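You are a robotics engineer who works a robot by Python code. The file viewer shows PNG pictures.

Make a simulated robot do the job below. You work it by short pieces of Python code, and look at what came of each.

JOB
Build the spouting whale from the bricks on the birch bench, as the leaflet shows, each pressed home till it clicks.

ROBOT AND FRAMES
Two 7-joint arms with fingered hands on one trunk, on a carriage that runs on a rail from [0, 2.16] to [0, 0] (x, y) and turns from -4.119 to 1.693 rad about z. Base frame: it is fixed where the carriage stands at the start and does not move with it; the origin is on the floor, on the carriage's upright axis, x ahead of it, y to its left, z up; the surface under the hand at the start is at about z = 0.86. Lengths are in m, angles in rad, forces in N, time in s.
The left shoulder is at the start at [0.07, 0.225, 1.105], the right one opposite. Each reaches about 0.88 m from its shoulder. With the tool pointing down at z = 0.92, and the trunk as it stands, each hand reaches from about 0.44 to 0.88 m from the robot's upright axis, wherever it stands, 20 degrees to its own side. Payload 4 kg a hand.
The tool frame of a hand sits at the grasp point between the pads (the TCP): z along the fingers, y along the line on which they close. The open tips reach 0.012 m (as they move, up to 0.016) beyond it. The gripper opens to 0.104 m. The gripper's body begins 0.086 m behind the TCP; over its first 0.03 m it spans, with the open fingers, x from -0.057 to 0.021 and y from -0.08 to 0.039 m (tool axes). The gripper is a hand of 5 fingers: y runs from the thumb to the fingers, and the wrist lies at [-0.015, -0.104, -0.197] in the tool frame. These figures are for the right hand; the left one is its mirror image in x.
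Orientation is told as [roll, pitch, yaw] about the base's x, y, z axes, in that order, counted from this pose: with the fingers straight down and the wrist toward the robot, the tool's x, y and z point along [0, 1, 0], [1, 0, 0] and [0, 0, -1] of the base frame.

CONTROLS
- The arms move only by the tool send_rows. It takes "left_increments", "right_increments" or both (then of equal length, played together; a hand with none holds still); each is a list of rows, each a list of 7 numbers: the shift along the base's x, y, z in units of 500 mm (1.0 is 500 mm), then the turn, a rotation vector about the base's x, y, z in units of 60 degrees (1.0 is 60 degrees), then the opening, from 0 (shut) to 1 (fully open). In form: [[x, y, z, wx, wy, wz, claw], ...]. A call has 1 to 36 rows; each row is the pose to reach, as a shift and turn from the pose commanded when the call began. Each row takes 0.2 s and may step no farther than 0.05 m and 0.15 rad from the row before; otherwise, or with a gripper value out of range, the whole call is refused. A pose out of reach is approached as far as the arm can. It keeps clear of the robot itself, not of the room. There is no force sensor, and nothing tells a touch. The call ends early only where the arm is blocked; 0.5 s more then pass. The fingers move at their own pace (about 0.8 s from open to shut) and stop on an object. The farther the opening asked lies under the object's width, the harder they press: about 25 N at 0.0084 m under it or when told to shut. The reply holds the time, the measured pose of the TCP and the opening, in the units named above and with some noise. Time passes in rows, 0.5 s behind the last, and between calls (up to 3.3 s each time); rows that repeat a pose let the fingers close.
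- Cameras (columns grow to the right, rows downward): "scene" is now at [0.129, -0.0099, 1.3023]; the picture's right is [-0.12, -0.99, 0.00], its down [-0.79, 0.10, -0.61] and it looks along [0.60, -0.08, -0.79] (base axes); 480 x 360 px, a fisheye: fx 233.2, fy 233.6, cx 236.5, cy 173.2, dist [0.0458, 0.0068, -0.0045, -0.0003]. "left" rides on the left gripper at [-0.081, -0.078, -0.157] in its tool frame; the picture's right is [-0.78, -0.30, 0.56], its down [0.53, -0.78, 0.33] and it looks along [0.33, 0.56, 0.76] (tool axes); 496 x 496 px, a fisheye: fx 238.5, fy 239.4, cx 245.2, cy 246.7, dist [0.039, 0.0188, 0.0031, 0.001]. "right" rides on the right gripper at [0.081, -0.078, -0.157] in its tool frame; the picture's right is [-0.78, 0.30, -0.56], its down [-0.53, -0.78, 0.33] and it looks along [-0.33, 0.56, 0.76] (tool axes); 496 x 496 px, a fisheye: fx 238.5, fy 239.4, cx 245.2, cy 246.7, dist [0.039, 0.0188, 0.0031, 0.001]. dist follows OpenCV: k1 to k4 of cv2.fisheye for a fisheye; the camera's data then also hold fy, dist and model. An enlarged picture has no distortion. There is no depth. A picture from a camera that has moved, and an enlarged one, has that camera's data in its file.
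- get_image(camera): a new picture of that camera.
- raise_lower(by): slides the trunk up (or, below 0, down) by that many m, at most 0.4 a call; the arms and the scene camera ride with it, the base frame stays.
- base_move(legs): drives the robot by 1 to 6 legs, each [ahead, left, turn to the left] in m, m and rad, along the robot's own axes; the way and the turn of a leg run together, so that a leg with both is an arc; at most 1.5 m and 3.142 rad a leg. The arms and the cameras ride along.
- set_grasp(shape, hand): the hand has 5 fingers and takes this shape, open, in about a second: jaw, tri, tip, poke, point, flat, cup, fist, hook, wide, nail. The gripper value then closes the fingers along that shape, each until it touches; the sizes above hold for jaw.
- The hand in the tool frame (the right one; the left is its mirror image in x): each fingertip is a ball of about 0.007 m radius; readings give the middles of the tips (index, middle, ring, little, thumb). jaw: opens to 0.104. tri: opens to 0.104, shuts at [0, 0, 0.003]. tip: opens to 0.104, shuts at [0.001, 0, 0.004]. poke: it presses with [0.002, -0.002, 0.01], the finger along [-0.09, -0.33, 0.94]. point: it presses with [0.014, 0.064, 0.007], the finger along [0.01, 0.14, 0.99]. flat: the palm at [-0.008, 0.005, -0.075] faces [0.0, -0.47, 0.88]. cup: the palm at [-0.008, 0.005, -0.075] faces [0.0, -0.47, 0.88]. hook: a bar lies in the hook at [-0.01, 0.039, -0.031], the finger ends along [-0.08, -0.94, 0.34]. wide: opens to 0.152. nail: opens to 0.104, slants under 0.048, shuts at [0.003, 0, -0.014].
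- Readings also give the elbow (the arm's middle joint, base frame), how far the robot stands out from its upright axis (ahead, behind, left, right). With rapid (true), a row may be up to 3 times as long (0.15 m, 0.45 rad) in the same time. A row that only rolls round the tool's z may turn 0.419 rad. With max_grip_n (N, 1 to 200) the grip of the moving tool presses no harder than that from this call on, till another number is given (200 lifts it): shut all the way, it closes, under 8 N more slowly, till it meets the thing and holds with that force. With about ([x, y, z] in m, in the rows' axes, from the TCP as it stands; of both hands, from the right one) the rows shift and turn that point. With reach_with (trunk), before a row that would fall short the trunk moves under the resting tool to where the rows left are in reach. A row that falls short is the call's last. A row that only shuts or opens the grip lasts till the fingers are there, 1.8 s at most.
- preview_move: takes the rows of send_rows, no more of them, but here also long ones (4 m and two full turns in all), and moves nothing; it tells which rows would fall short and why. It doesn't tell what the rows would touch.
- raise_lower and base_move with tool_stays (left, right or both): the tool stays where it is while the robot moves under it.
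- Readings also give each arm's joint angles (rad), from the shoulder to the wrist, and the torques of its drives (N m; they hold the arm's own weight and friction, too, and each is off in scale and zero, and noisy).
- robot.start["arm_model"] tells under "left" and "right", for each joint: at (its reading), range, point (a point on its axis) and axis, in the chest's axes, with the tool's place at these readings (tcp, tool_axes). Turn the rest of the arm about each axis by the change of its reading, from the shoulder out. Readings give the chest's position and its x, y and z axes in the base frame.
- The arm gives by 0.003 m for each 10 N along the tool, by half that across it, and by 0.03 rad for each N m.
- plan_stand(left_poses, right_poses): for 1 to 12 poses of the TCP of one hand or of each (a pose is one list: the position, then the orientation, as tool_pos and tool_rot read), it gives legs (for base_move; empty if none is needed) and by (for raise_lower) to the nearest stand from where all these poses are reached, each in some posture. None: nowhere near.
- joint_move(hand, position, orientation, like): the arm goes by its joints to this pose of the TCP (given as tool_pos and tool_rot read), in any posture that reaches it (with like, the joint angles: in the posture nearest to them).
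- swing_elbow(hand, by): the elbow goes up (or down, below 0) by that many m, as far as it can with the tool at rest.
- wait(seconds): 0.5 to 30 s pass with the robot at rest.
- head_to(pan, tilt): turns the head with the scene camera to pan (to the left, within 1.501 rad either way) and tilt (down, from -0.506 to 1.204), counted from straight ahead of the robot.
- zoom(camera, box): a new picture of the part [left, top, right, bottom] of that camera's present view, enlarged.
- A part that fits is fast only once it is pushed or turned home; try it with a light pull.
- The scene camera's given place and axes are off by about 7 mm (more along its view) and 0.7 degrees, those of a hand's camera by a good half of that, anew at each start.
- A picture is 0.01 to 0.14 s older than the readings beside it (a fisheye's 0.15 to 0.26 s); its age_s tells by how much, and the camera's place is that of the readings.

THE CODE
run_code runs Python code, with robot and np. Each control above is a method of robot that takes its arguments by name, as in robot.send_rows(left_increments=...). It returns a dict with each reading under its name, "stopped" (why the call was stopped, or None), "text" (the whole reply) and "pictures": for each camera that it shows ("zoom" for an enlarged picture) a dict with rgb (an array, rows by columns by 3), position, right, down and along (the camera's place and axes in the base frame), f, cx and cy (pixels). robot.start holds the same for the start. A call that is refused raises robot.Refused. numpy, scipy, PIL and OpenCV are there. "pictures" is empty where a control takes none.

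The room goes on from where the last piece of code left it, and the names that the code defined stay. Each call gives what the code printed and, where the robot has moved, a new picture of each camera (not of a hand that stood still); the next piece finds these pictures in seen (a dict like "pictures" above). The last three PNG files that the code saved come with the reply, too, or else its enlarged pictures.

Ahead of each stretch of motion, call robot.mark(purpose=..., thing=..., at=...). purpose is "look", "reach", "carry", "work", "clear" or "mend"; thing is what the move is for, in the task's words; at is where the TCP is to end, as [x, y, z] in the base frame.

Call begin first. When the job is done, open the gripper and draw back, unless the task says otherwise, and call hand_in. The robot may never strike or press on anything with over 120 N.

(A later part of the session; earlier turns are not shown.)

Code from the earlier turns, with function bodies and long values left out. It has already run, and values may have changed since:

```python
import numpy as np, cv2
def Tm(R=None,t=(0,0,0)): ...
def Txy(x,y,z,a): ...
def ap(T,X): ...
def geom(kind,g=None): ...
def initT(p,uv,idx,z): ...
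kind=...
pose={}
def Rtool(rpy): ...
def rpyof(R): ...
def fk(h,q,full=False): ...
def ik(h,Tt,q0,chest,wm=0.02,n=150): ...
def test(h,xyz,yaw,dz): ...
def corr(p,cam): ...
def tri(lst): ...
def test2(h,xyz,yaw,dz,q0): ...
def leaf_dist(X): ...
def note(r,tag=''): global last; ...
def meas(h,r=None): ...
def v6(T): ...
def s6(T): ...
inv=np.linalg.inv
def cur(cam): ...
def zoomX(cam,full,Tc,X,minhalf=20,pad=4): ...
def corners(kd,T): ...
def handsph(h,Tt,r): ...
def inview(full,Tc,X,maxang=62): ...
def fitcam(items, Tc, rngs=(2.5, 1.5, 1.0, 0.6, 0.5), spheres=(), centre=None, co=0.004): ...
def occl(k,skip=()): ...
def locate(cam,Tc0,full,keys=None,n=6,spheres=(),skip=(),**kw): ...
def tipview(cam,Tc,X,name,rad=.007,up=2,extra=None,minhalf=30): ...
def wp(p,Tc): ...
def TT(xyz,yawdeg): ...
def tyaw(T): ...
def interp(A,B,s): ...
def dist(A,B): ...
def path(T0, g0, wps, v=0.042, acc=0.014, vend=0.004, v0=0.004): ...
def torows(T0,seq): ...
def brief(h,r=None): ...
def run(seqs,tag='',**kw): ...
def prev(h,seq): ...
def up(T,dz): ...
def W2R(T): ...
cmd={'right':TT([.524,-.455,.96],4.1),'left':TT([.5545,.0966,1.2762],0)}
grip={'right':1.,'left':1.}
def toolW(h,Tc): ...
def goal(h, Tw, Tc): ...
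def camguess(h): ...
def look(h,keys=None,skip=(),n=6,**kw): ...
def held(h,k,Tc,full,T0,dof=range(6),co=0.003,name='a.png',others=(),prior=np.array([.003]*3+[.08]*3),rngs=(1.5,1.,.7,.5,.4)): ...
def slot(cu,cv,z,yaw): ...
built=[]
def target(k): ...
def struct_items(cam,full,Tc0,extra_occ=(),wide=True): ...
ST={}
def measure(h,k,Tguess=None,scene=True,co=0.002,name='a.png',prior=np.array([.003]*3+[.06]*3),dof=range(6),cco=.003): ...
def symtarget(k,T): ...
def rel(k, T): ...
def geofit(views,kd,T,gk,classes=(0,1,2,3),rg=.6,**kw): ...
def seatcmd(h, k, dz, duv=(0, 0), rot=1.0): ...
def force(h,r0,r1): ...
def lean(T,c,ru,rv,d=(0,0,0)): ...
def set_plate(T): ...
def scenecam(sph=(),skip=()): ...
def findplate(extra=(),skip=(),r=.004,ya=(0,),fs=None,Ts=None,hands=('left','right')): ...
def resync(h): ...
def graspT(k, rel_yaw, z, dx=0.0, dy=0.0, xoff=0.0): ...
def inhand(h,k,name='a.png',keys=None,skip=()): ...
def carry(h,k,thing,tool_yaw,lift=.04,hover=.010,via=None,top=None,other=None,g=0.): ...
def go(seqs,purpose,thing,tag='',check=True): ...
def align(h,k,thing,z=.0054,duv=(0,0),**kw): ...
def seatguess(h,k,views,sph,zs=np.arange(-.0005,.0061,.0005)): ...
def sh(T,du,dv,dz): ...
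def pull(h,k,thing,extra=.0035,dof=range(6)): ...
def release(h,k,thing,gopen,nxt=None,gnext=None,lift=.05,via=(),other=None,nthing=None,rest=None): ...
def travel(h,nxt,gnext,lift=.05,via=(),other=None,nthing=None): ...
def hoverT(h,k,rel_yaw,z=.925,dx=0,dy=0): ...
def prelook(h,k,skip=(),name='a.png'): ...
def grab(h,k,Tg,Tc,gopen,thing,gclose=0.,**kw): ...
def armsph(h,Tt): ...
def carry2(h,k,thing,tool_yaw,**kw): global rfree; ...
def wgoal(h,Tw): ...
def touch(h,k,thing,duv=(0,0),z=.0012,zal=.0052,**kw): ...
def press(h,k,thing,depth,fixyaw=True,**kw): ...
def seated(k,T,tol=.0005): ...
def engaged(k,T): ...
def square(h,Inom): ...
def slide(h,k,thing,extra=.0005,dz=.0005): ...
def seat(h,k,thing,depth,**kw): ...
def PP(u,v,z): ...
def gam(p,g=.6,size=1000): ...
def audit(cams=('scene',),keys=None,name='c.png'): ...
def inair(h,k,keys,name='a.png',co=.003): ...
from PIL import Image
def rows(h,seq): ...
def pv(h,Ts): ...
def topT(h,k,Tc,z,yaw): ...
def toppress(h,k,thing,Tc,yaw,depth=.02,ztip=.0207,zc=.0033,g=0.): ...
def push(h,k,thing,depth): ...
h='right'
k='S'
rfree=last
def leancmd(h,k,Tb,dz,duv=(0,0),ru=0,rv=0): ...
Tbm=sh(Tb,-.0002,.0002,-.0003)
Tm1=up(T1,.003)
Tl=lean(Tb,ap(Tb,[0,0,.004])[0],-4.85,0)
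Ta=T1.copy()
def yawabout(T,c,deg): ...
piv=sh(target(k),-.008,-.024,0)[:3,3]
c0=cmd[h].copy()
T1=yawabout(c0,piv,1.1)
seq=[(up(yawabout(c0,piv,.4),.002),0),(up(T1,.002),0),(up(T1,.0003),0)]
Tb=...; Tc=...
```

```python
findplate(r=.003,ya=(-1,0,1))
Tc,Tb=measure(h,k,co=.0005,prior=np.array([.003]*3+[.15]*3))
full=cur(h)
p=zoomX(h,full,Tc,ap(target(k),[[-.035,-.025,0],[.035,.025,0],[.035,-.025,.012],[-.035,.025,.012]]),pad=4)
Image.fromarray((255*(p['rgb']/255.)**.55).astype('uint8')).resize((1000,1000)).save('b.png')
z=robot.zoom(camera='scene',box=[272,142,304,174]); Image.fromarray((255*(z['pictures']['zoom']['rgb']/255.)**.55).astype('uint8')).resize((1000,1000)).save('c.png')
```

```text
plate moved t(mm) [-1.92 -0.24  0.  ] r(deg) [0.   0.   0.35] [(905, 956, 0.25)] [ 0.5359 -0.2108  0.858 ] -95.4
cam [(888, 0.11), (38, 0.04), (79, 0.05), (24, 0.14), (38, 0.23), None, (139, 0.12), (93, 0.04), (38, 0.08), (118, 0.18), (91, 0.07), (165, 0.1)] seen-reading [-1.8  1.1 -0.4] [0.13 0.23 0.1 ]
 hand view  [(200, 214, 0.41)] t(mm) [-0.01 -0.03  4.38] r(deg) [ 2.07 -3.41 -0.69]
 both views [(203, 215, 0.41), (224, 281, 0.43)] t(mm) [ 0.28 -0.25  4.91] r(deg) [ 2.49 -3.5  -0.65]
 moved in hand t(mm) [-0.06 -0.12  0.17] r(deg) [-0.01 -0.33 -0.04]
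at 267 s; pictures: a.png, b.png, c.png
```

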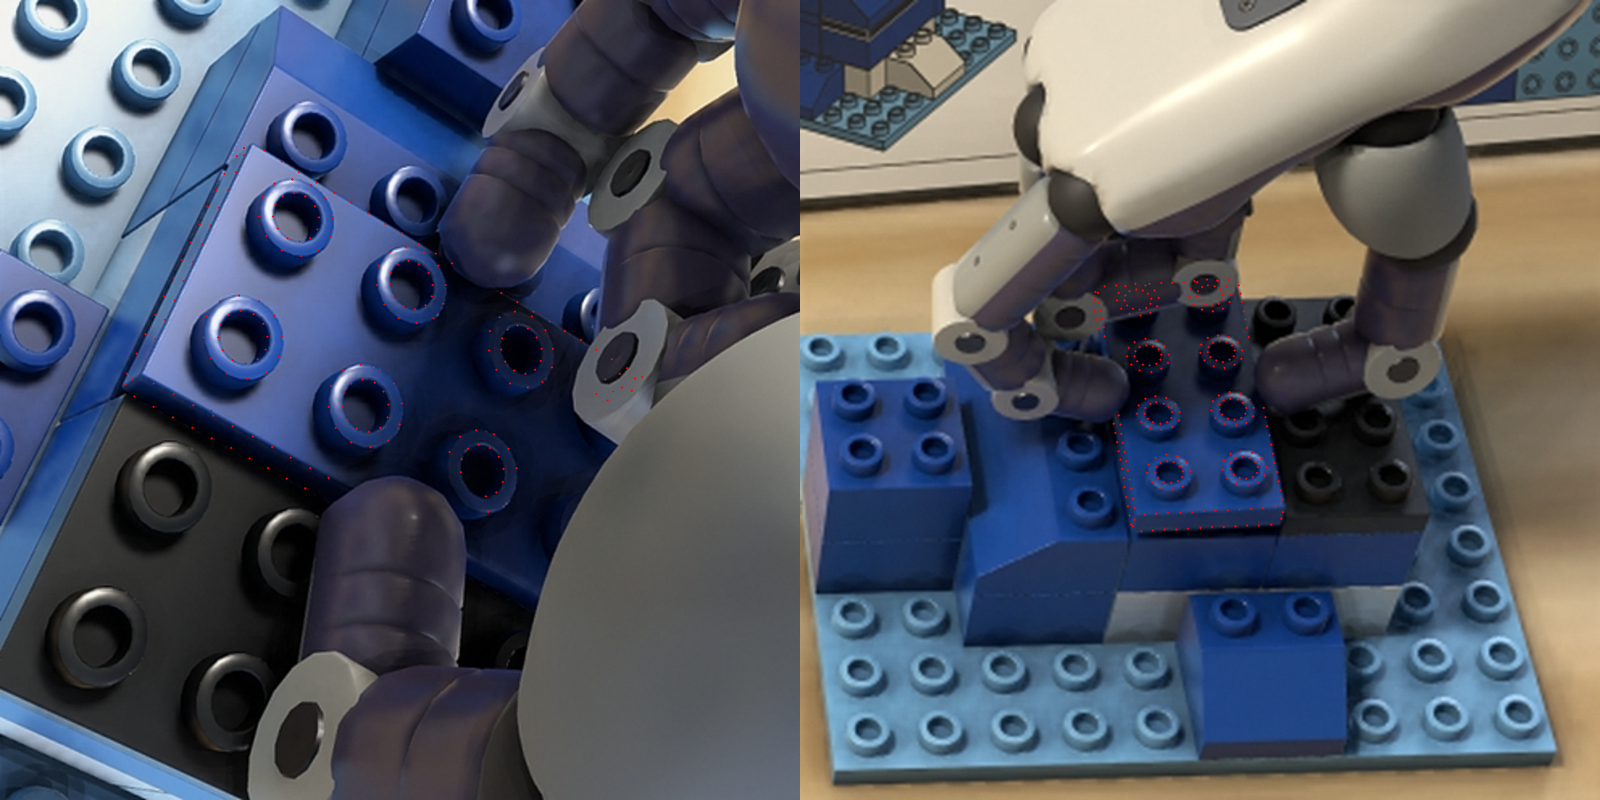

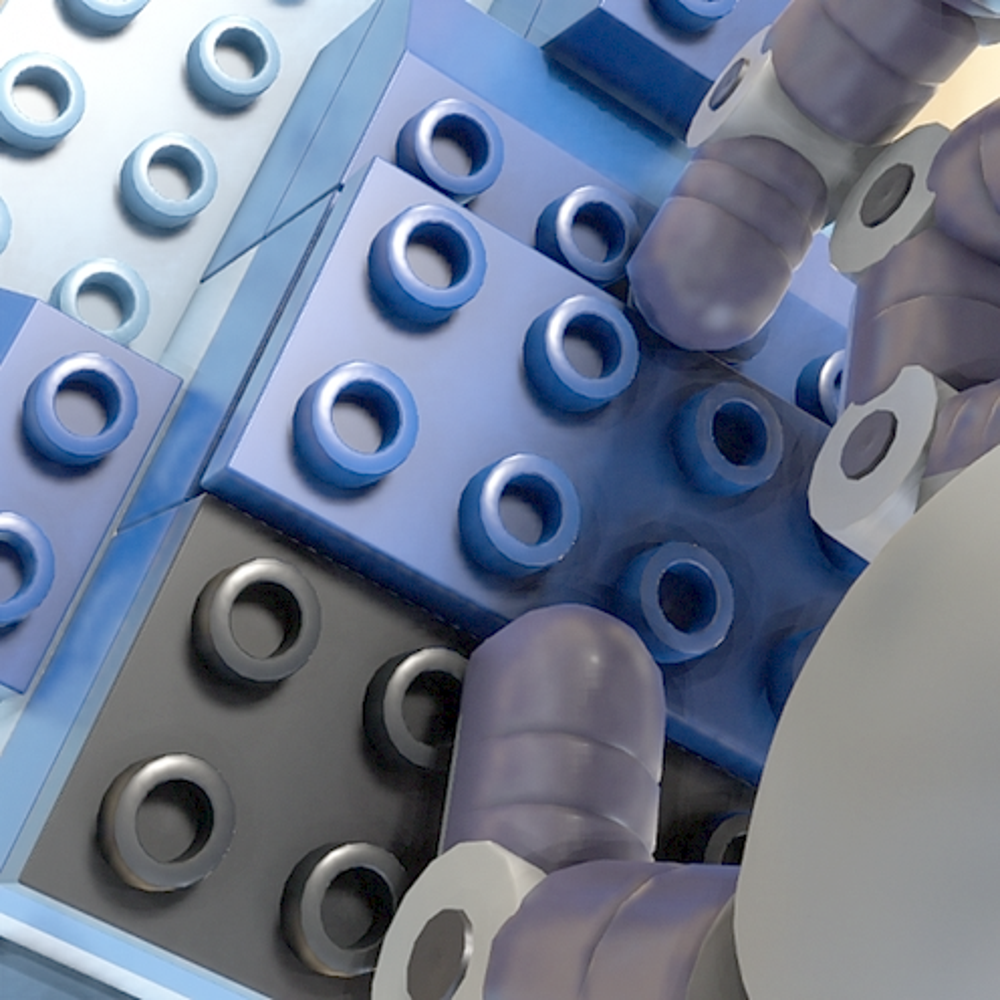

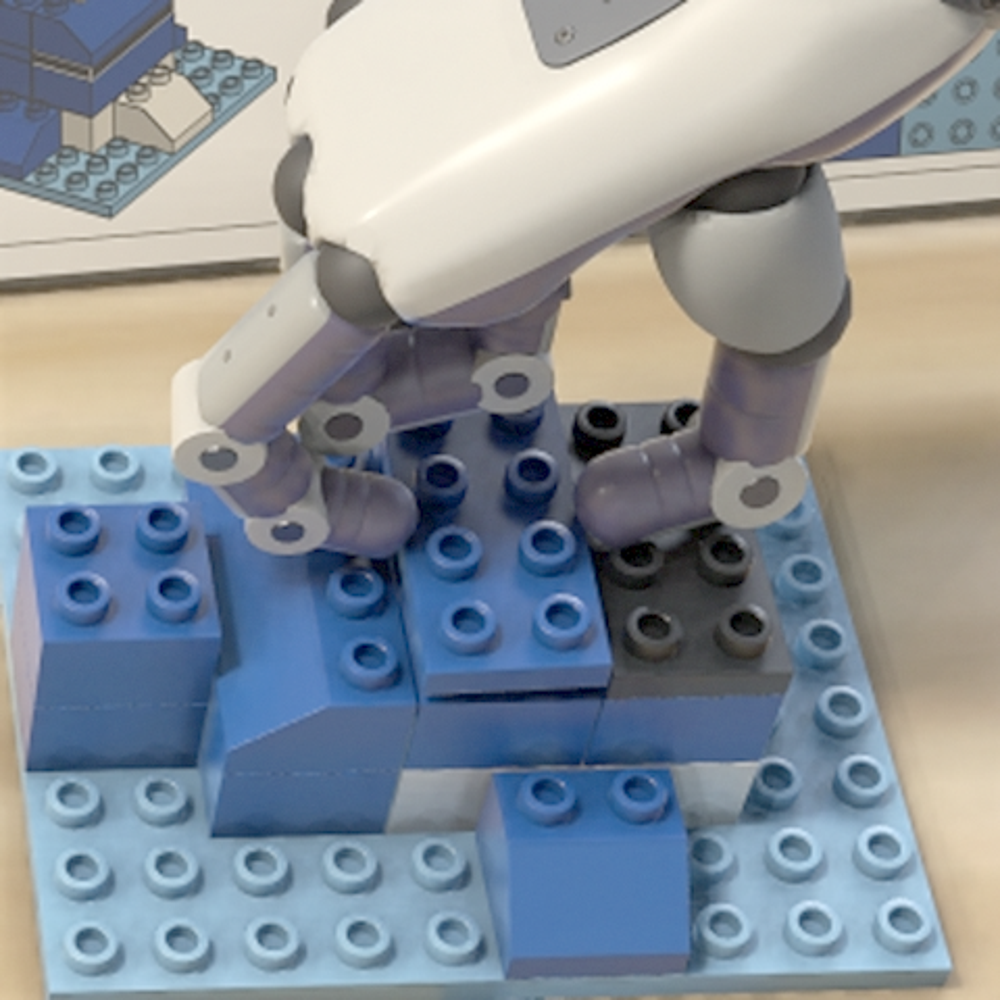

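```python
piv=sh(target(k),-.008,-.024,0)[:3,3]
c0=cmd[h].copy(); T1=up(yawabout(c0,piv,.5),.0030)
robot.mark(purpose='work',thing='blue plate',at=T1[:3,3].tolist())
seq=[(up(c0,.0018),0),(up(c0,.003),0),(T1,0)]
run({h:seq},'turn S'); note(robot.wait(seconds=.5)); print(' force',force(h,rfree,last))
Tc,Tb=measure(h,k,co=.001,prior=np.array([.003]*3+[.15]*3))
print(' in tool',s6(inv(toolW(h,Tc))@Tb))
```

```text
right t 267.9 pos [ 0.5393 -0.2096  0.9072] yaw 85.8 meas-cmd [0.4 1.9 0.4] [0.05 0.02 0.05] w 0.0259 stop None
   q [1.0, 0.833, -1.012, 1.529, 1.702, -1.34, -0.941] tau [16.8, 4.05, 6.88, 1.16, 0.48, 0.31, -0.01] chest 1.2074
   tips [[2.1, 19.2, -12.5], [-9.1, -3.8, -55.5], [2.1, -22.7, -15.5]]
 force [0.2 0.6 0.7]
cam [(892, 0.11), (38, 0.04), (79, 0.05), (24, 0.16), (38, 0.24), None, (137, 0.12), (94, 0.06), (39, 0.09), (105, 0.21), (92, 0.06), (176, 0.11)] seen-reading [-2.9  0.3 -0.3] [ 0.18  0.15 -0.98]
 hand view  [(196, 214, 0.44)] t(mm) [-0.32  0.31  5.02] r(deg) [ 4.05 -3.51  0.29]
 both views [(195, 210, 0.45), (231, 282, 0.47)] t(mm) [0.02 0.02 5.72] r(deg) [ 4.62 -3.51  0.3 ]
 moved in hand t(mm) [ 0.49 -0.34 -0.38] r(deg) [ 0.05 -2.27  1.28]
 in tool t(mm) [ 0.59 -1.68 -1.43] r(deg) [ -0.05 172.24   1.32]
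at 268 s; pictures: scene, a.png
```

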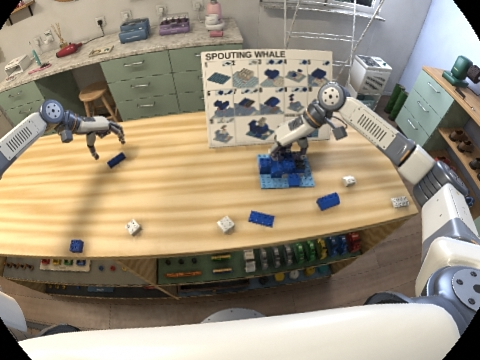

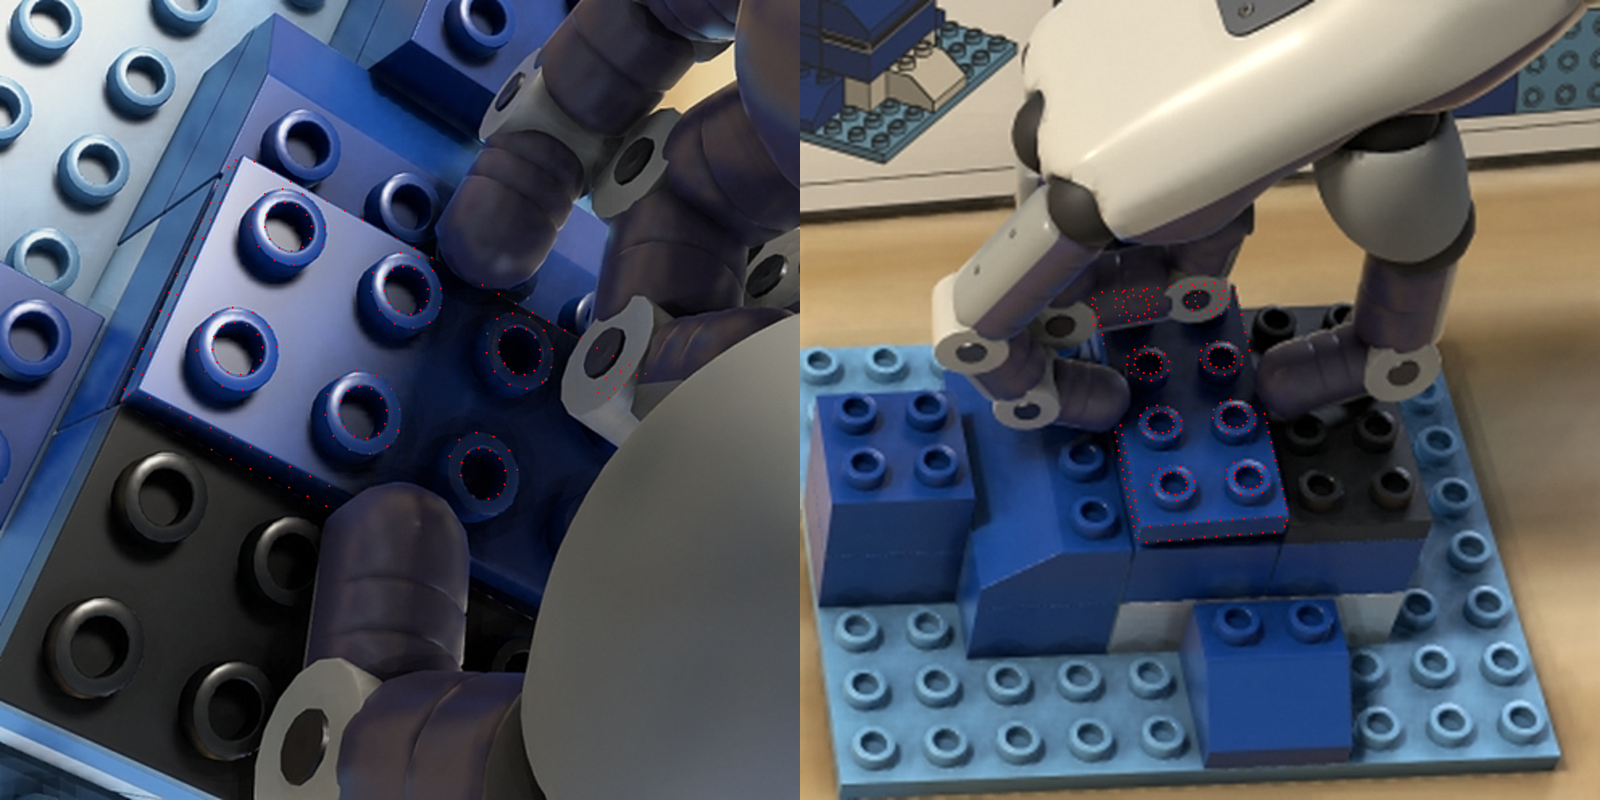

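```python
c0=cmd[h].copy(); Tt=topT(h,k,Tc,.037,85.)
robot.mark(purpose='clear',thing='blue plate',at=Tt[:3,3].tolist())
seq=[(c0,.36)]+[(T_,.36) for T_,g_ in path(c0,.36,[(up(c0,.012),.36,.006),(Tt,.36,0)],vend=.003)]
run({h:seq},'release S',max_grip_n=200)
rfree=note(robot.set_grasp(shape='tri',hand=h)); grip[h]=1.
findplate(r=.004,ya=(-2,-1,0,1,2))
Tc,Tb=measure(h,k,Tguess=up(symtarget(k,ST[h,'Tb']),.0037),co=.001); print(engaged(k,Tb))
```

```text
right t 270.3 pos [ 0.5386 -0.2124  0.9384] yaw 86.1 meas-cmd [ 0.3  0.6 -1.2] [-0.31 -0.04  0.15] w 0.0364 stop None
   q [1.009, 0.876, -0.965, 1.595, 1.728, -1.332, -0.942] tau [16.64, 4.82, 6.84, 1.3, 0.55, 0.38, 0.09] chest 1.2068
   tips [[1.4, 26.3, -12.8], [-9.0, -3.7, -46.8], [1.3, -27.1, -15.3]]
plate moved t(mm) [0.47 1.51 0.  ] r(deg) [0.   0.   1.04] [(903, 919, 0.18)] [ 0.5374 -0.2114  0.858 ] -94.36
cam [(960, 0.11), (22, 0.05), (78, 0.06), (25, 0.05), (38, 0.28), None, (142, 0.13), (72, 0.05), (38, 0.09), (178, 0.12), (122, 0.07), (235, 0.07)] seen-reading [-1.9  0.4 -0.5] [0.15 0.14 0.03]
 hand view  [(279, 288, 0.21)] t(mm) [-0.08  0.21  3.87] r(deg) [ 0.2  -2.92 -0.04]
 both views [(278, 288, 0.22), (291, 305, 0.39)] t(mm) [0.11 0.01 4.22] r(deg) [ 0.16 -3.06 -0.  ]
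 moved in hand t(mm) [ -3.2    2.7  -32.21] r(deg) [-1.89  7.75 -0.23]
False
at 280 s; pictures: scene, right, a.png
```

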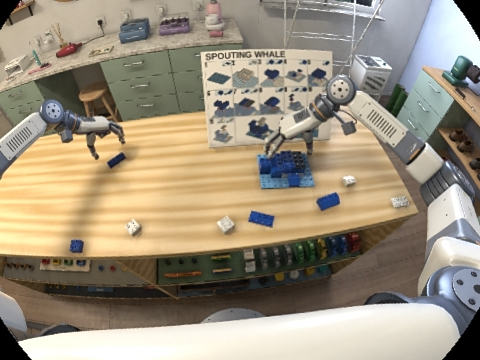

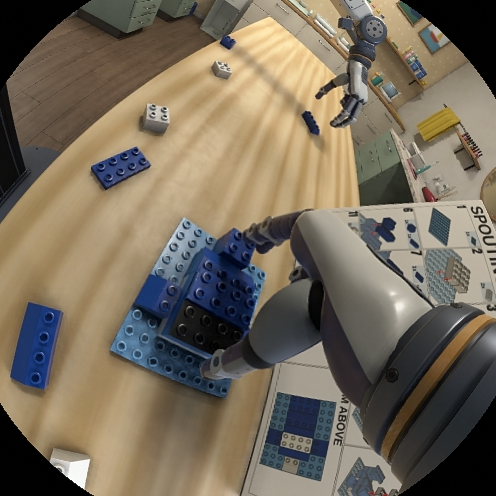

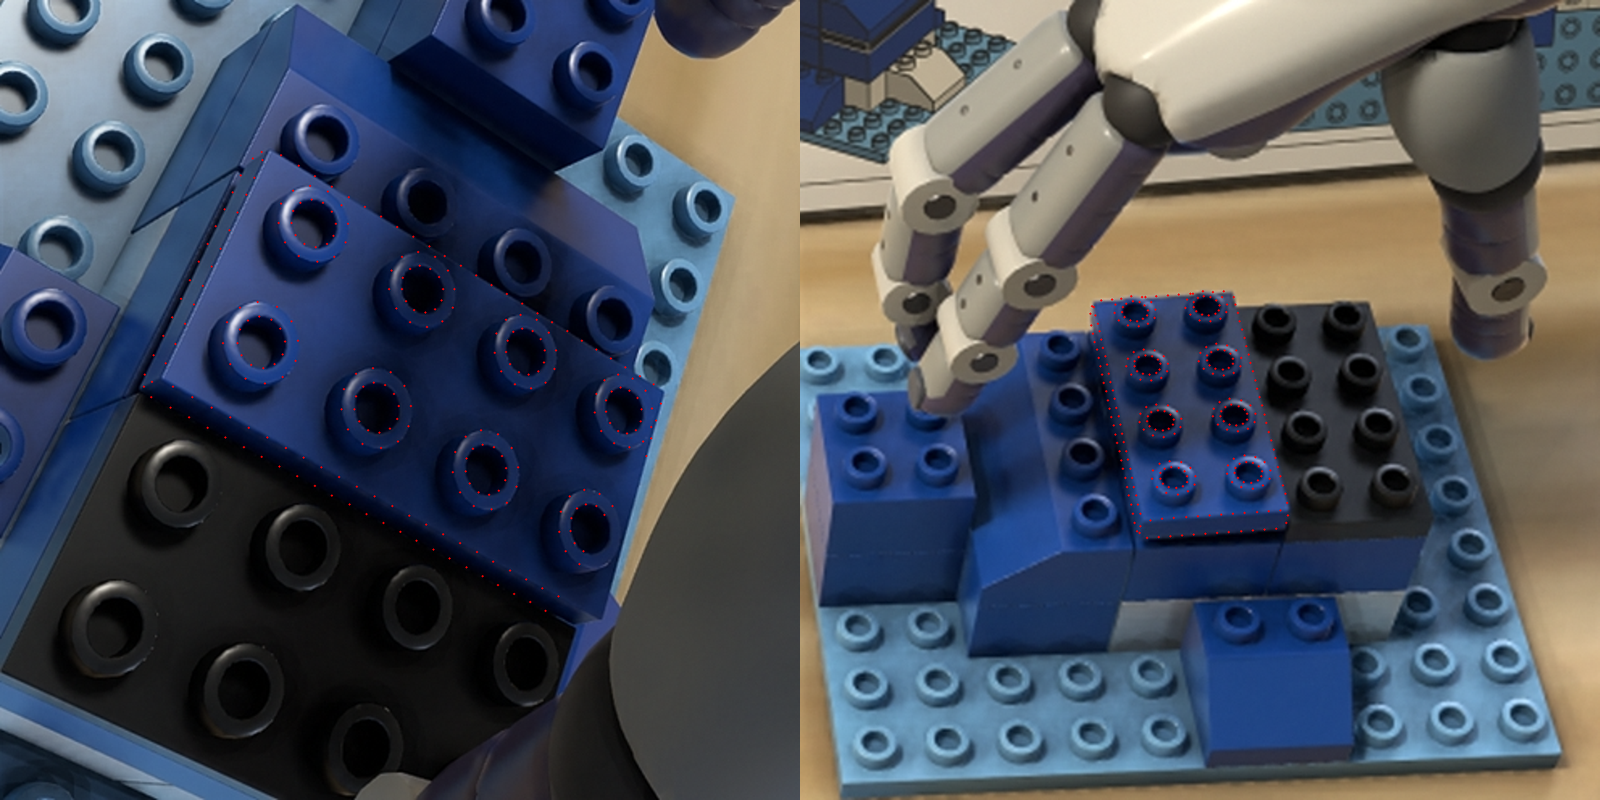

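```python
def toppress(h,k,thing,Tc,yaw,depth=.021,ztip=.0207,zc=.004):
    T0=topT(h,k,Tc,ztip,yaw); ST[h,'T0']=T0; c0=cmd[h].copy(); za=zc+.004
    robot.mark(purpose='work',thing=thing,at=T0[:3,3].tolist())
    run({h:[(c0,0.)]},'shut')
    assert last[h+'_gripper_width']<.004
    seq=[(interp(c0,up(T0,za),s),0.) for s in (.5,1.)]+[(up(T0,zc+.0005),0.)]
    n=int(np.ceil((zc+depth)/.0048)); seq+=[(up(T0,z),0.) for z in list(np.linspace(zc,-depth,n+1)[1:])+[-depth]*2]
    run({h:seq},'toppress '+k); print(' force',force(h,rfree,last))
    return measure(h,k,Tguess=up(symtarget(k,ST[h,'Tb']),.0005),co=0.0005)
Tc,Tb=toppress(h,k,'blue plate',Tc,85.6); print(seated(k,Tb))
```

```text
right t 284.3 pos [ 0.5386 -0.2122  0.9385] yaw 86.1 meas-cmd [ 0.3  0.8 -1.1] [-0.31 -0.04  0.15] w 0.0 stop None
   q [1.009, 0.876, -0.965, 1.595, 1.728, -1.333, -0.942] tau [16.22, 5.09, 7.03, 1.5, 0.54, 0.45, 0.08] chest 1.2068
   tips [[8.7, 1.7, 4.6], [-8.5, 2.0, 3.5], [0.3, -4.1, 2.3]]
right t 287.0 pos [ 0.5412 -0.213   0.9222] yaw 85.5 meas-cmd [ 2.2 -0.4 18.1] [ 0.48 -1.39  0.06] w 0.0 stop None
   q [0.967, 0.873, -0.956, 1.58, 1.717, -1.285, -0.977] tau [1.17, 3.13, -4.46, -0.37, -1.78, -1.26, 0.04] chest 1.206
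   tips [[7.7, -1.6, 2.8], [-8.8, -0.3, 1.9], [-1.7, -0.7, 0.9]]
 force [ 1.6 -2.4 30.7]
cam [(927, 0.11), (38, 0.1), (78, 0.07), (24, 0.05), (38, 0.23), (5, 0.11), (141, 0.11), (94, 0.05), (37, 0.16), (103, 0.16), (118, 0.06), (263, 0.06)] seen-reading [-2.9  2.1 -0.2] [ 0.1   0.09 -0.05]
 hand view  [(101, 109, 0.24)] t(mm) [-0.37  0.4  -0.75] r(deg) [ 0.4   0.2  -0.06]
 both views [(110, 118, 0.44), (137, 155, 0.4)] t(mm) [0.08 0.09 0.18] r(deg) [ 0.66 -0.28 -0.08]
 moved in hand t(mm) [-1.8  -2.04 11.86] r(deg) [1.62 0.68 0.61]
 corner heights [-0.11 -0.26  0.62  0.47]
False
at 287 s; pictures: scene, right, a.png
```

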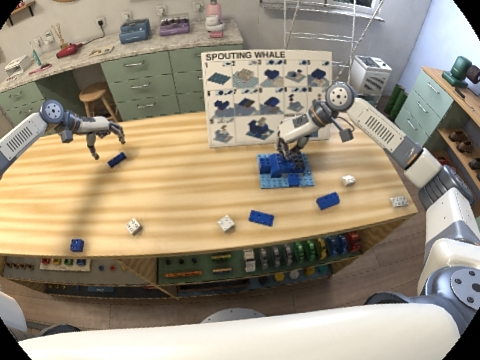

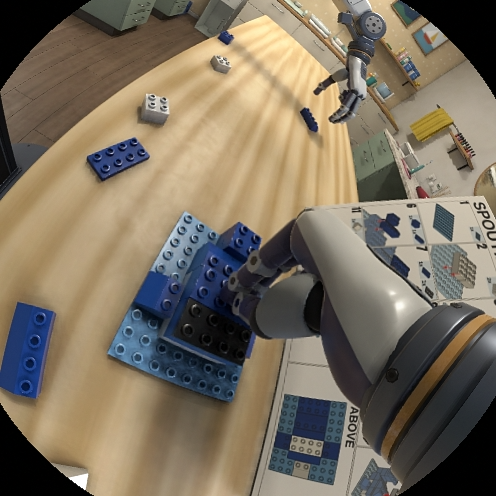

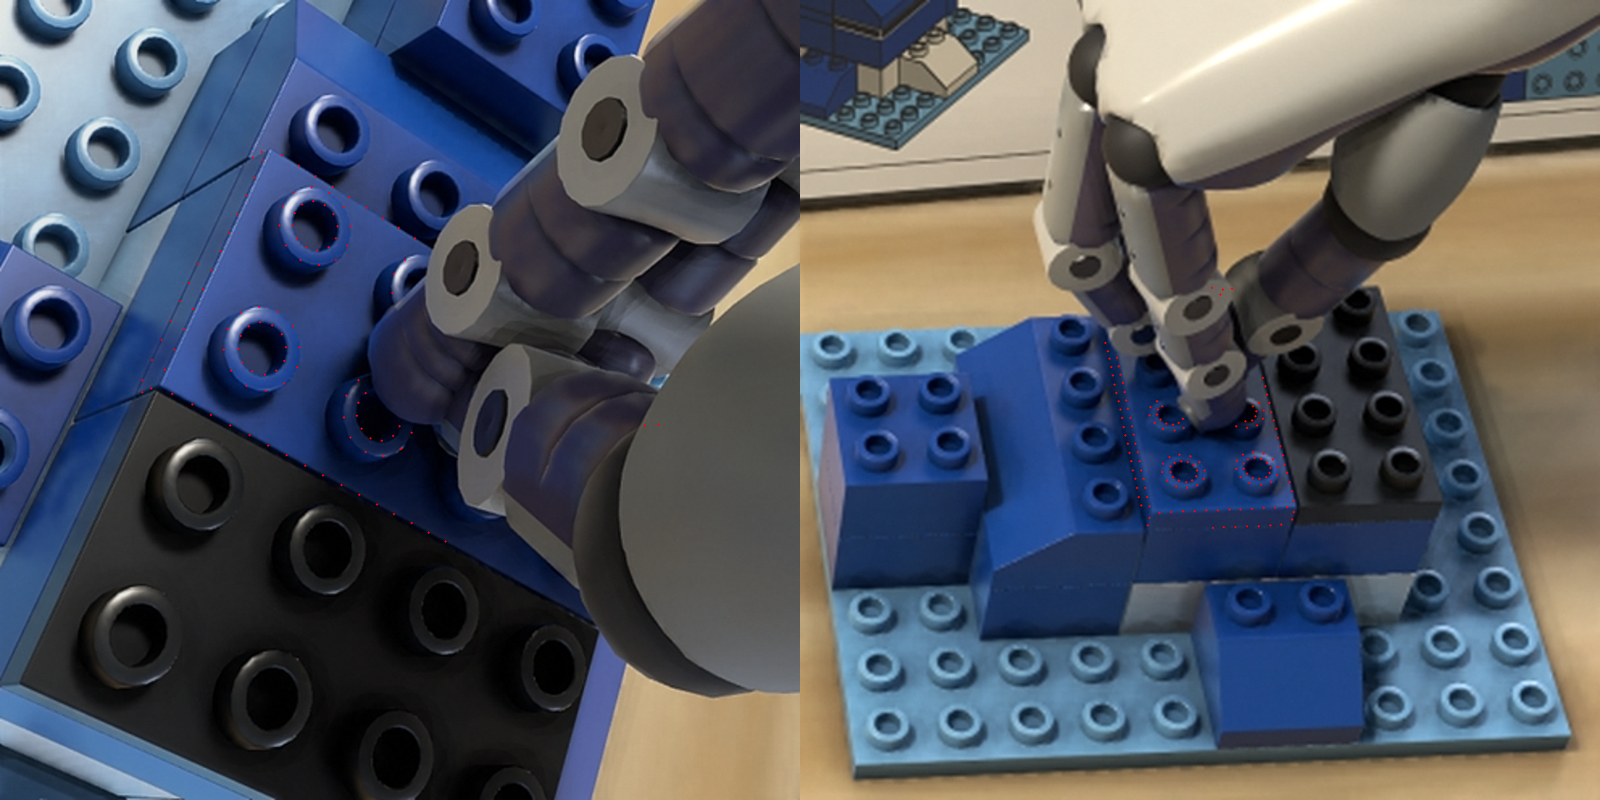

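```python
built.append(k); pose[k]=symtarget(k,ST[h,'Tb'])
c0=cmd[h].copy(); nxt=hoverT(h,'N',0,z=.925,dy=.002)
mid=TT([.47,-.27,.965],4)
r=pv(h,[up(c0,.06),mid,nxt])
robot.mark(purpose='clear',thing='blue plate',at=up(c0,.05)[:3,3].tolist())
seq=[(up(c0,z),0.) for z in (.006,.013,.021,.031)]
seq+=path(up(c0,.031),0.,[(up(c0,.06),.1,.02),(mid,.4,.05),(nxt,.78,0)],v0=.012,vend=.002)
print(len(seq))
if 'every row is in reach' in r['text']:
    go({h:seq},'reach','blue slope'); note(robot.wait(seconds=.5))
    findplate(r=.004,ya=(-1,0,1))
    audit(('scene','right'))
```

```text
every row is in reach
right fingertips at the last pose, as now bent (base frame): [[0.418, -0.307, 0.922], [0.402, -0.311, 0.923], [0.385, -0.309, 0.986], [0.373, -0.311, 0.992], [0.41, -0.309, 0.924]]
29
right t 293.4 pos [ 0.4106 -0.3097  0.9263] yaw -78.4 meas-cmd [-0.1  0.3  1. ] [-0.12  0.03 -0.23] w 0.0809 stop None
   q [1.337, 1.031, -1.616, 2.265, 0.981, -2.016, 2.559] tau [12.1, 2.47, 5.6, 0.33, -0.52, -0.58, 0.03] chest 1.2079
   tips [[8.8, 48.5, 3.2], [-8.8, 47.2, 3.7], [-0.5, -49.3, 3.4]]
plate moved t(mm) [-0.1  -0.08  0.  ] r(deg) [0.   0.   0.03] [(787, 798, 0.19)] [ 0.5373 -0.2113  0.858 ] -94.33
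B [(47, 48, 0.25), (52, 52, 0.13)] dz 0.62 tilt 0.05 -0.21
J [(54, 69, 0.23)] dz 0.32 tilt 0.41 -0.13
I [(34, 38, 0.25), (26, 26, 0.41)] dz 0.13 tilt -0.08 0.62
O [(44, 49, 0.09)] dz 0.18 tilt 0.29 0.61
R [(136, 147, 0.31), (129, 130, 0.24)] dz -0.09 tilt 0.02 -0.02
D [(35, 38, 0.41), (66, 66, 0.28)] dz 0.50 tilt 0.06 -1.25
M [(42, 44, 0.72), (71, 71, 0.16)] dz -0.17 tilt -0.92 0.14
E [(190, 212, 0.34), (106, 110, 0.47)] dz 0.08 tilt 0.10 0.04
C [(160, 186, 0.25)] dz -0.10 tilt -0.17 0.08
F [(253, 278, 0.36), (307, 309, 0.31)] dz -0.01 tilt -0.10 0.29
S [(273, 305, 0.24), (289, 297, 0.17)] dz -0.01 tilt -0.07 0.22
at 294 s; pictures: scene, right, c.png
```

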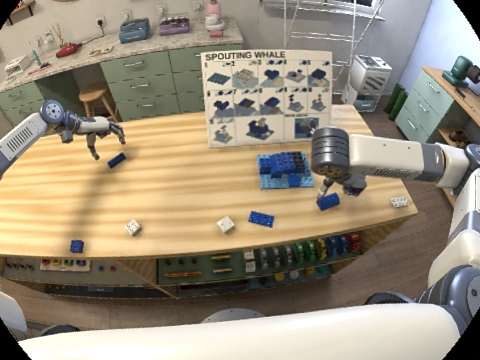

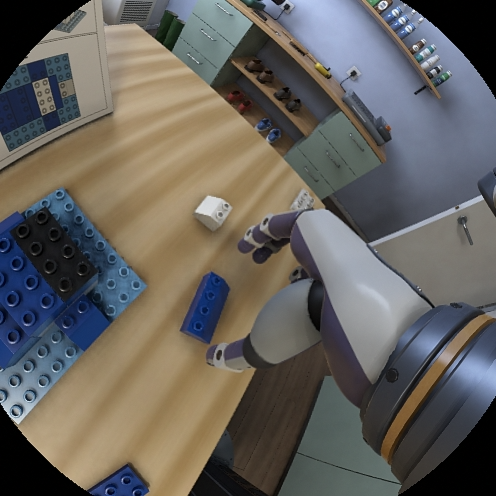

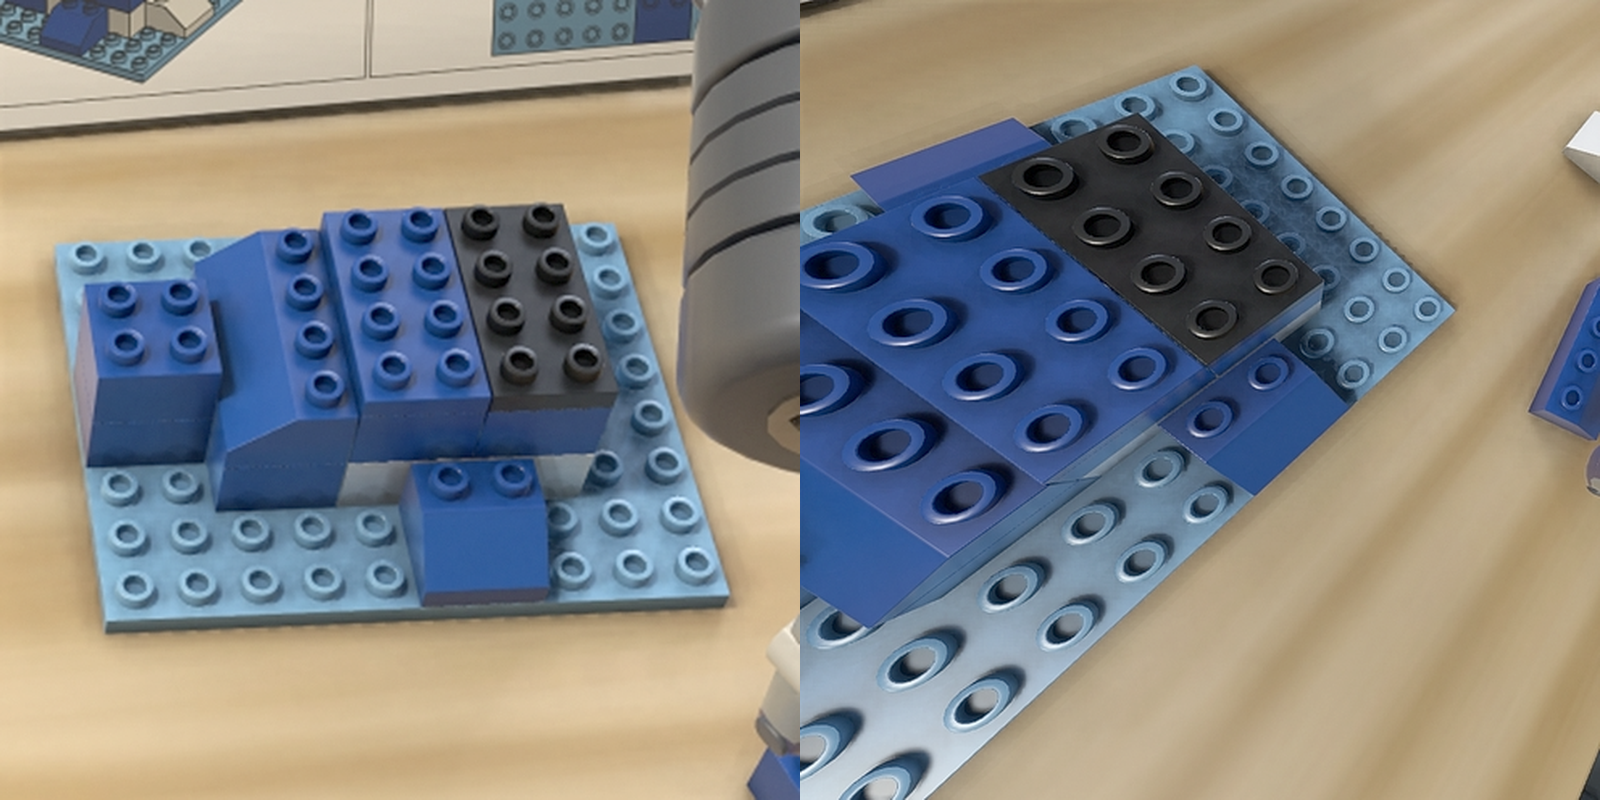

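```python
h='right'; k='N'
Tc=prelook(h,k,name='b.png')
grab(h,k,graspT(k,0,.0155,dy=.002),Tc,.78,'blue slope')
inhand(h,k)
print(geom(kind[k])[3], s6(inv(pose['PL'])@target(k)))
```

```text
cam {'N': (251, np.float64(0.1)), 'L': (253, np.float64(0.09)), 'Q': (145, np.float64(0.08)), 'PL': (906, np.float64(0.12))}
  seen-reading [ 0.3  0.5 -0.6] [-0.08  0.01  0.07]  seen-cmd [ 0.2 -0.3  0.3]
 part N [(251, 252, 0.42)] t(mm) [-0.09 -0.16  0.  ] r(deg) [0.   0.   0.12]
right t 296.4 pos [ 0.4088 -0.3078  0.8741] yaw -78.0 meas-cmd [-1.   0.2  0.9] [-0.01 -0.04  0.06] w 0.0571 stop None
   q [1.272, 1.004, -1.703, 2.215, 0.883, -1.925, 2.595] tau [12.85, 3.3, 5.49, 1.25, -0.46, -0.72, 0.1] chest 1.2042
   tips [[8.6, 33.7, 4.0], [-9.6, 34.4, 3.8], [-0.2, -39.1, 2.8]]
cam {'PL': (628, np.float64(0.09)), 'Q': (140, np.float64(0.1)), 'T': (293, np.float64(0.06))}
  seen-reading [ 0.  -0.4 -0. ] [-0.1  -0.01  0.03]  seen-cmd [-0.9 -0.2  0.9]
held N [(210, 217, 0.25)] pos [ 0.4069 -0.3045  0.859 ] rpy [ -0.77   0.34 -77.76]
 in tool t(mm) [-1.1  -4.04 15.14] r(deg) [127.24 126.81   1.13]  moved t(mm) [-4.35 -0.18  0.96] r(deg) [-0.77  0.34  0.33]
[[-0.0158  0.    ]
 [ 0.0158  0.    ]
 [ 0.0158  0.019 ]
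 [ 0.      0.019 ]
 [-0.0158  0.0064]] t(mm) [32.  -0.  51.2] r(deg) [ 0.  0. 90.]
at 296 s; pictures: scene, right, b.png, a.png
```

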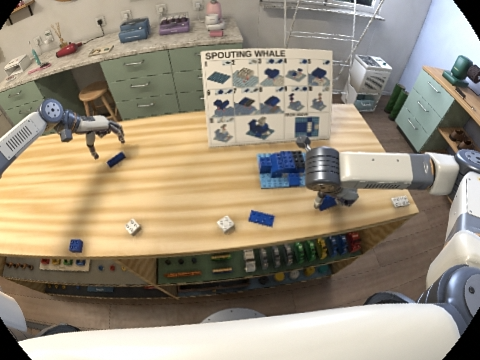

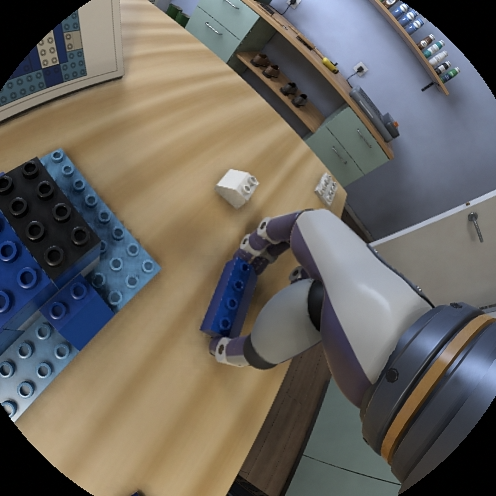

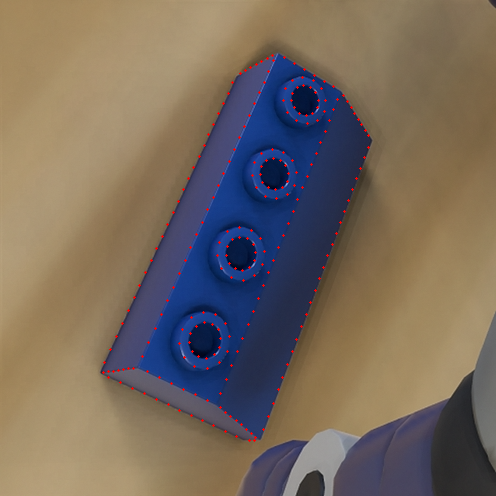

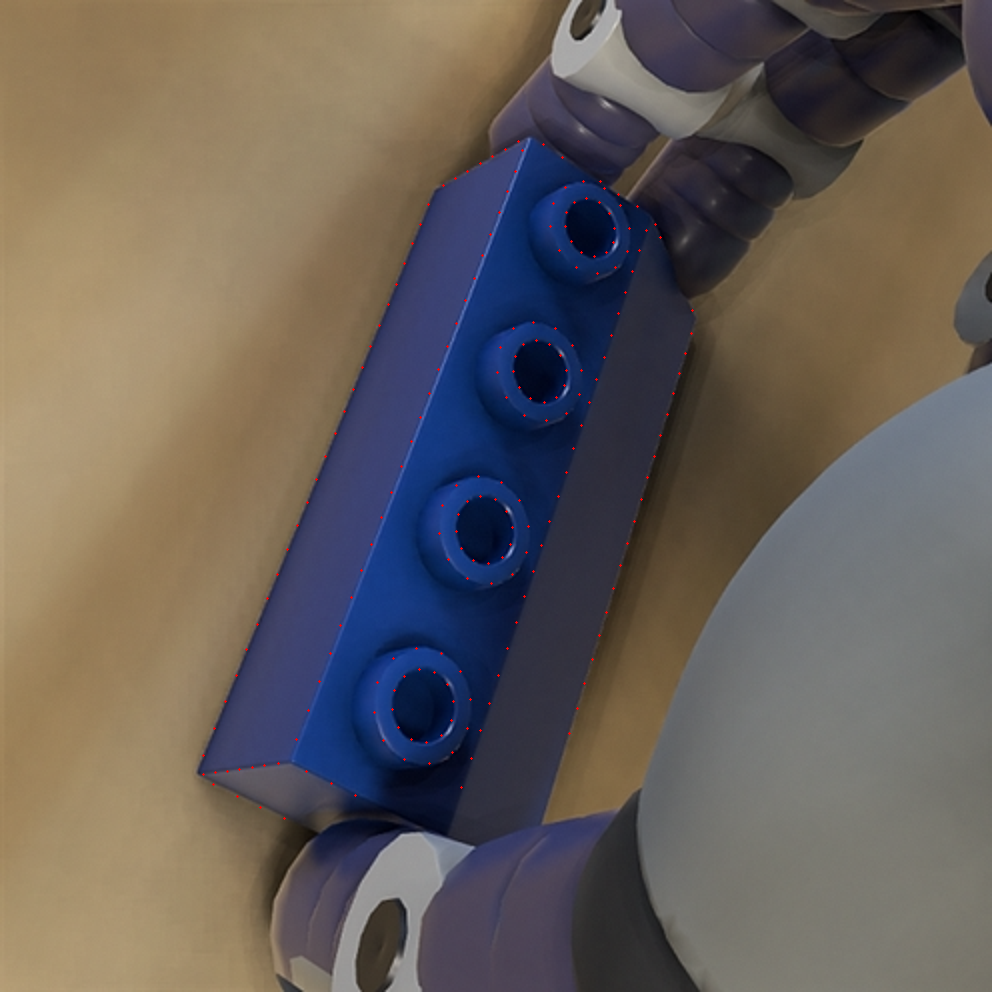

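```python
carry2(h,k,'blue slope',-4,lift=.065,hover=.010)
Tc,Tb=measure(h,k,co=.003)
print(' in tool',s6(inv(toolW(h,Tc))@Tb))
```

```text
hover [ 0.5395 -0.2443  0.9347] [ 0.8 -0.3 -4.5]
right t 299.8 pos [ 0.5397 -0.2433  0.9347] yaw -4.4 meas-cmd [0.2 1.  0. ] [-0.13 -0.02  0.17] w 0.0531 stop None
   q [1.47, 1.059, -1.695, 2.068, 0.796, -1.152, 1.292] tau [13.85, 1.39, 7.12, 0.68, -0.9, 0.26, 0.18] chest 1.2077
   tips [[8.6, 33.7, 4.0], [-7.8, 33.8, 3.8], [-0.1, -38.7, 2.8]]
cam [(762, 0.09), None, (39, 0.05), (69, 0.09), (95, 0.15), (42, 0.1), (135, 0.09), (23, 0.14), (64, 0.25), (244, 0.08), (188, 0.07), (39, 0.12), (309, 0.06)] seen-reading [-0.8  1.2  0.2] [-0.01 -0.1  -0.02]
 hand view  [(211, 216, 0.19)] t(mm) [-0.45  1.07 10.41] r(deg) [ 0.09 -1.07 -0.41]
 both views [(209, 215, 0.28), (156, 164, 0.41)] t(mm) [-0.1   1.51  9.7 ] r(deg) [ 0.5  -1.14 -0.22]
 moved in hand t(mm) [ 1.65 -0.22 -0.89] r(deg) [-1.01 -0.37 -0.31]
 in tool t(mm) [-1.33 -2.39 16.03] r(deg) [126.21 126.46   1.83]
at 300 s; pictures: scene, right, a.png
```

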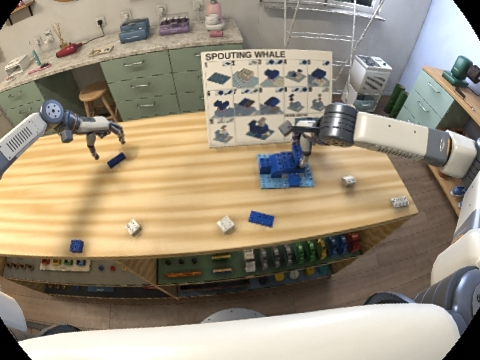

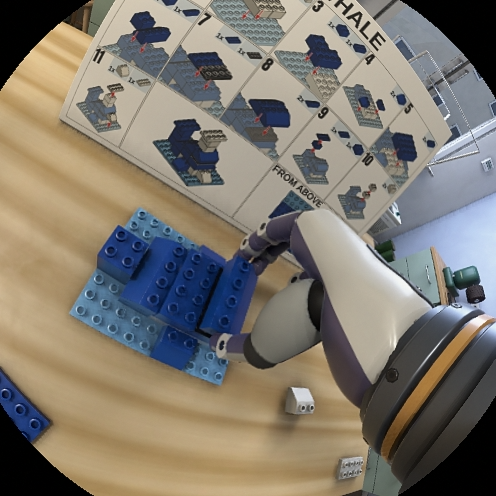

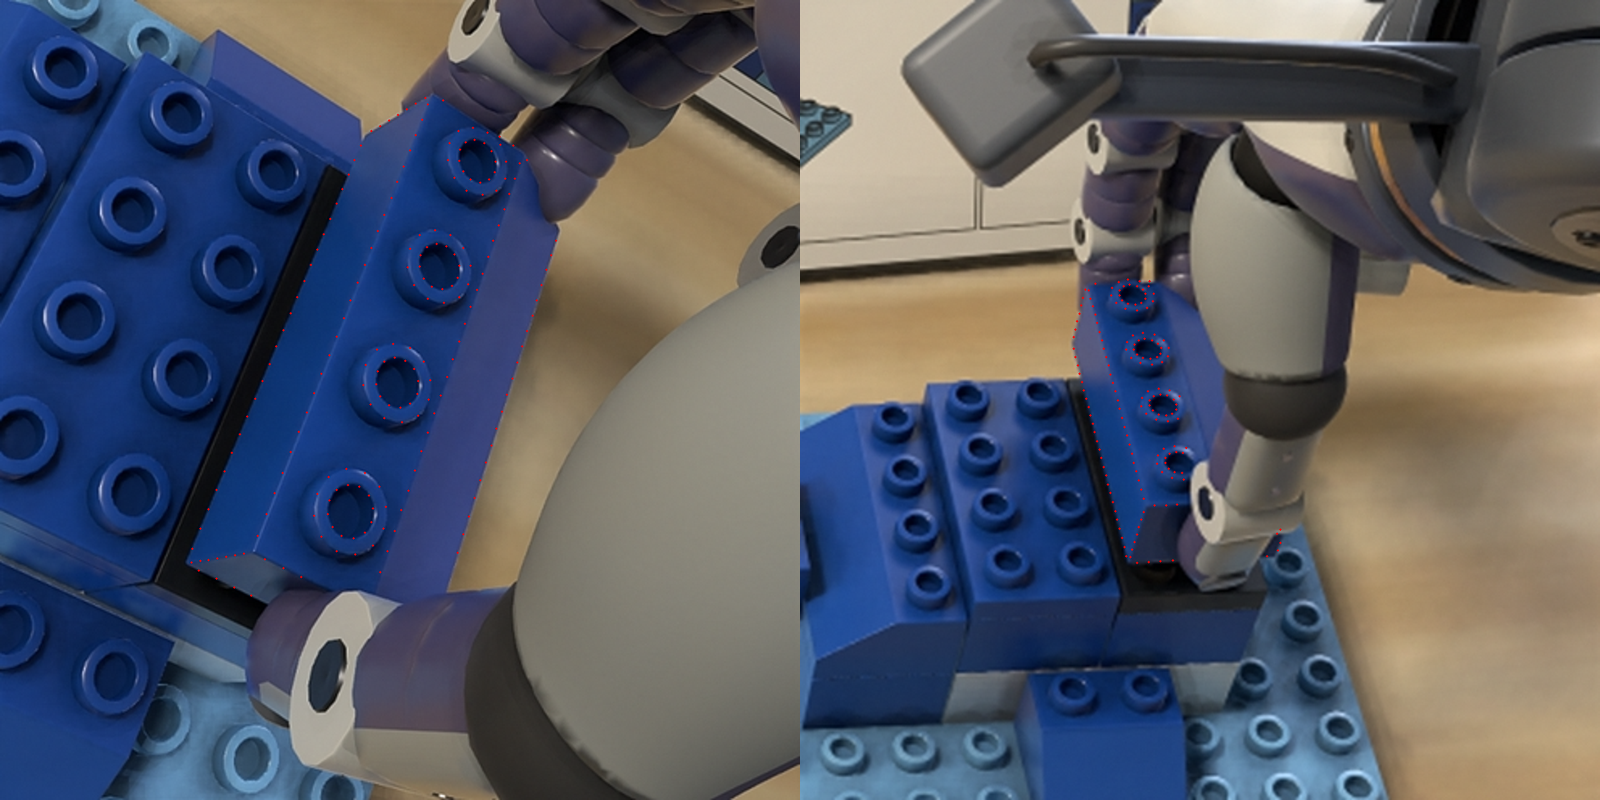

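```python
Tc,Tb=seat(h,k,'blue slope',.016,zal=.006)
```

```text
right t 301.4 pos [ 0.5377 -0.2435  0.9279] yaw -4.5 meas-cmd [-0.4  1.1  1.7] [-0.32 -0.33 -0.16] w 0.0533 stop None
   q [1.482, 1.068, -1.73, 2.065, 0.796, -1.114, 1.306] tau [11.56, 0.62, 5.75, 0.09, -0.45, 0.21, 0.12] chest 1.2079
   tips [[7.6, 34.2, 3.7], [-9.3, 33.7, 3.7], [-0.6, -38.8, 2.6]]
 force [-0.6 -0.9  4.7]
cam [(774, 0.09), None, (34, 0.07), (69, 0.18), (39, 0.14), (36, 0.1), (136, 0.1), (19, 0.12), (64, 0.27), (245, 0.08), (188, 0.1), (23, 0.23), (308, 0.05)] seen-reading [-0.3  0.8  0.5] [-0.01 -0.01  0.36]
 hand view  [(212, 214, 0.17)] t(mm) [ 0.01 -0.29  3.81] r(deg) [-0.3  -0.28 -0.05]
 both views [(209, 212, 0.27), (168, 174, 0.35)] t(mm) [0.31 0.11 3.22] r(deg) [ 0.07 -0.35  0.11]
 moved in hand t(mm) [-0.03 -0.09  0.13] r(deg) [-0.29  0.11  0.06]
right t 303.1 pos [ 0.5393 -0.2446  0.9231] yaw -4.8 meas-cmd [ 1.2  0.  14.1] [-0.19 -0.8  -0.37] w 0.0529 stop None
   q [1.459, 1.061, -1.728, 2.053, 0.768, -1.101, 1.321] tau [3.06, -0.34, -1.18, -0.03, 1.0, -0.04, -0.04] chest 1.208
   tips [[9.4, 33.5, 3.7], [-9.3, 32.4, 3.6], [-0.7, -38.7, 2.8]]
 force [-2.4 -3.3 23.2]
cam [(783, 0.08), None, (33, 0.07), (69, 0.21), (39, 0.12), (34, 0.11), (134, 0.09), (19, 0.12), (63, 0.25), (242, 0.08), (187, 0.09), (34, 0.2), (308, 0.06)] seen-reading [-1.   2.3 -0.3] [-0.01 -0.09  0.32]
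 hand view  [(210, 210, 0.17)] t(mm) [-0.13 -0.55  0.83] r(deg) [-0.51 -0.37 -0.03]
 both views [(178, 178, 0.29), (120, 126, 0.31)] t(mm) [ 0.48  0.22 -0.22] r(deg) [ 0.16 -0.67  0.3 ]
 moved in hand t(mm) [-0.83 -0.77  2.13] r(deg) [-0.38  0.5   0.46]
 in tool t(mm) [-2.11 -3.25 13.74] r(deg) [126.73 125.86   3.25]
 corner heights [-0.12 -0.49  0.05 -0.32]
SEATED True
at 303 s; pictures: scene, right, a.png
```

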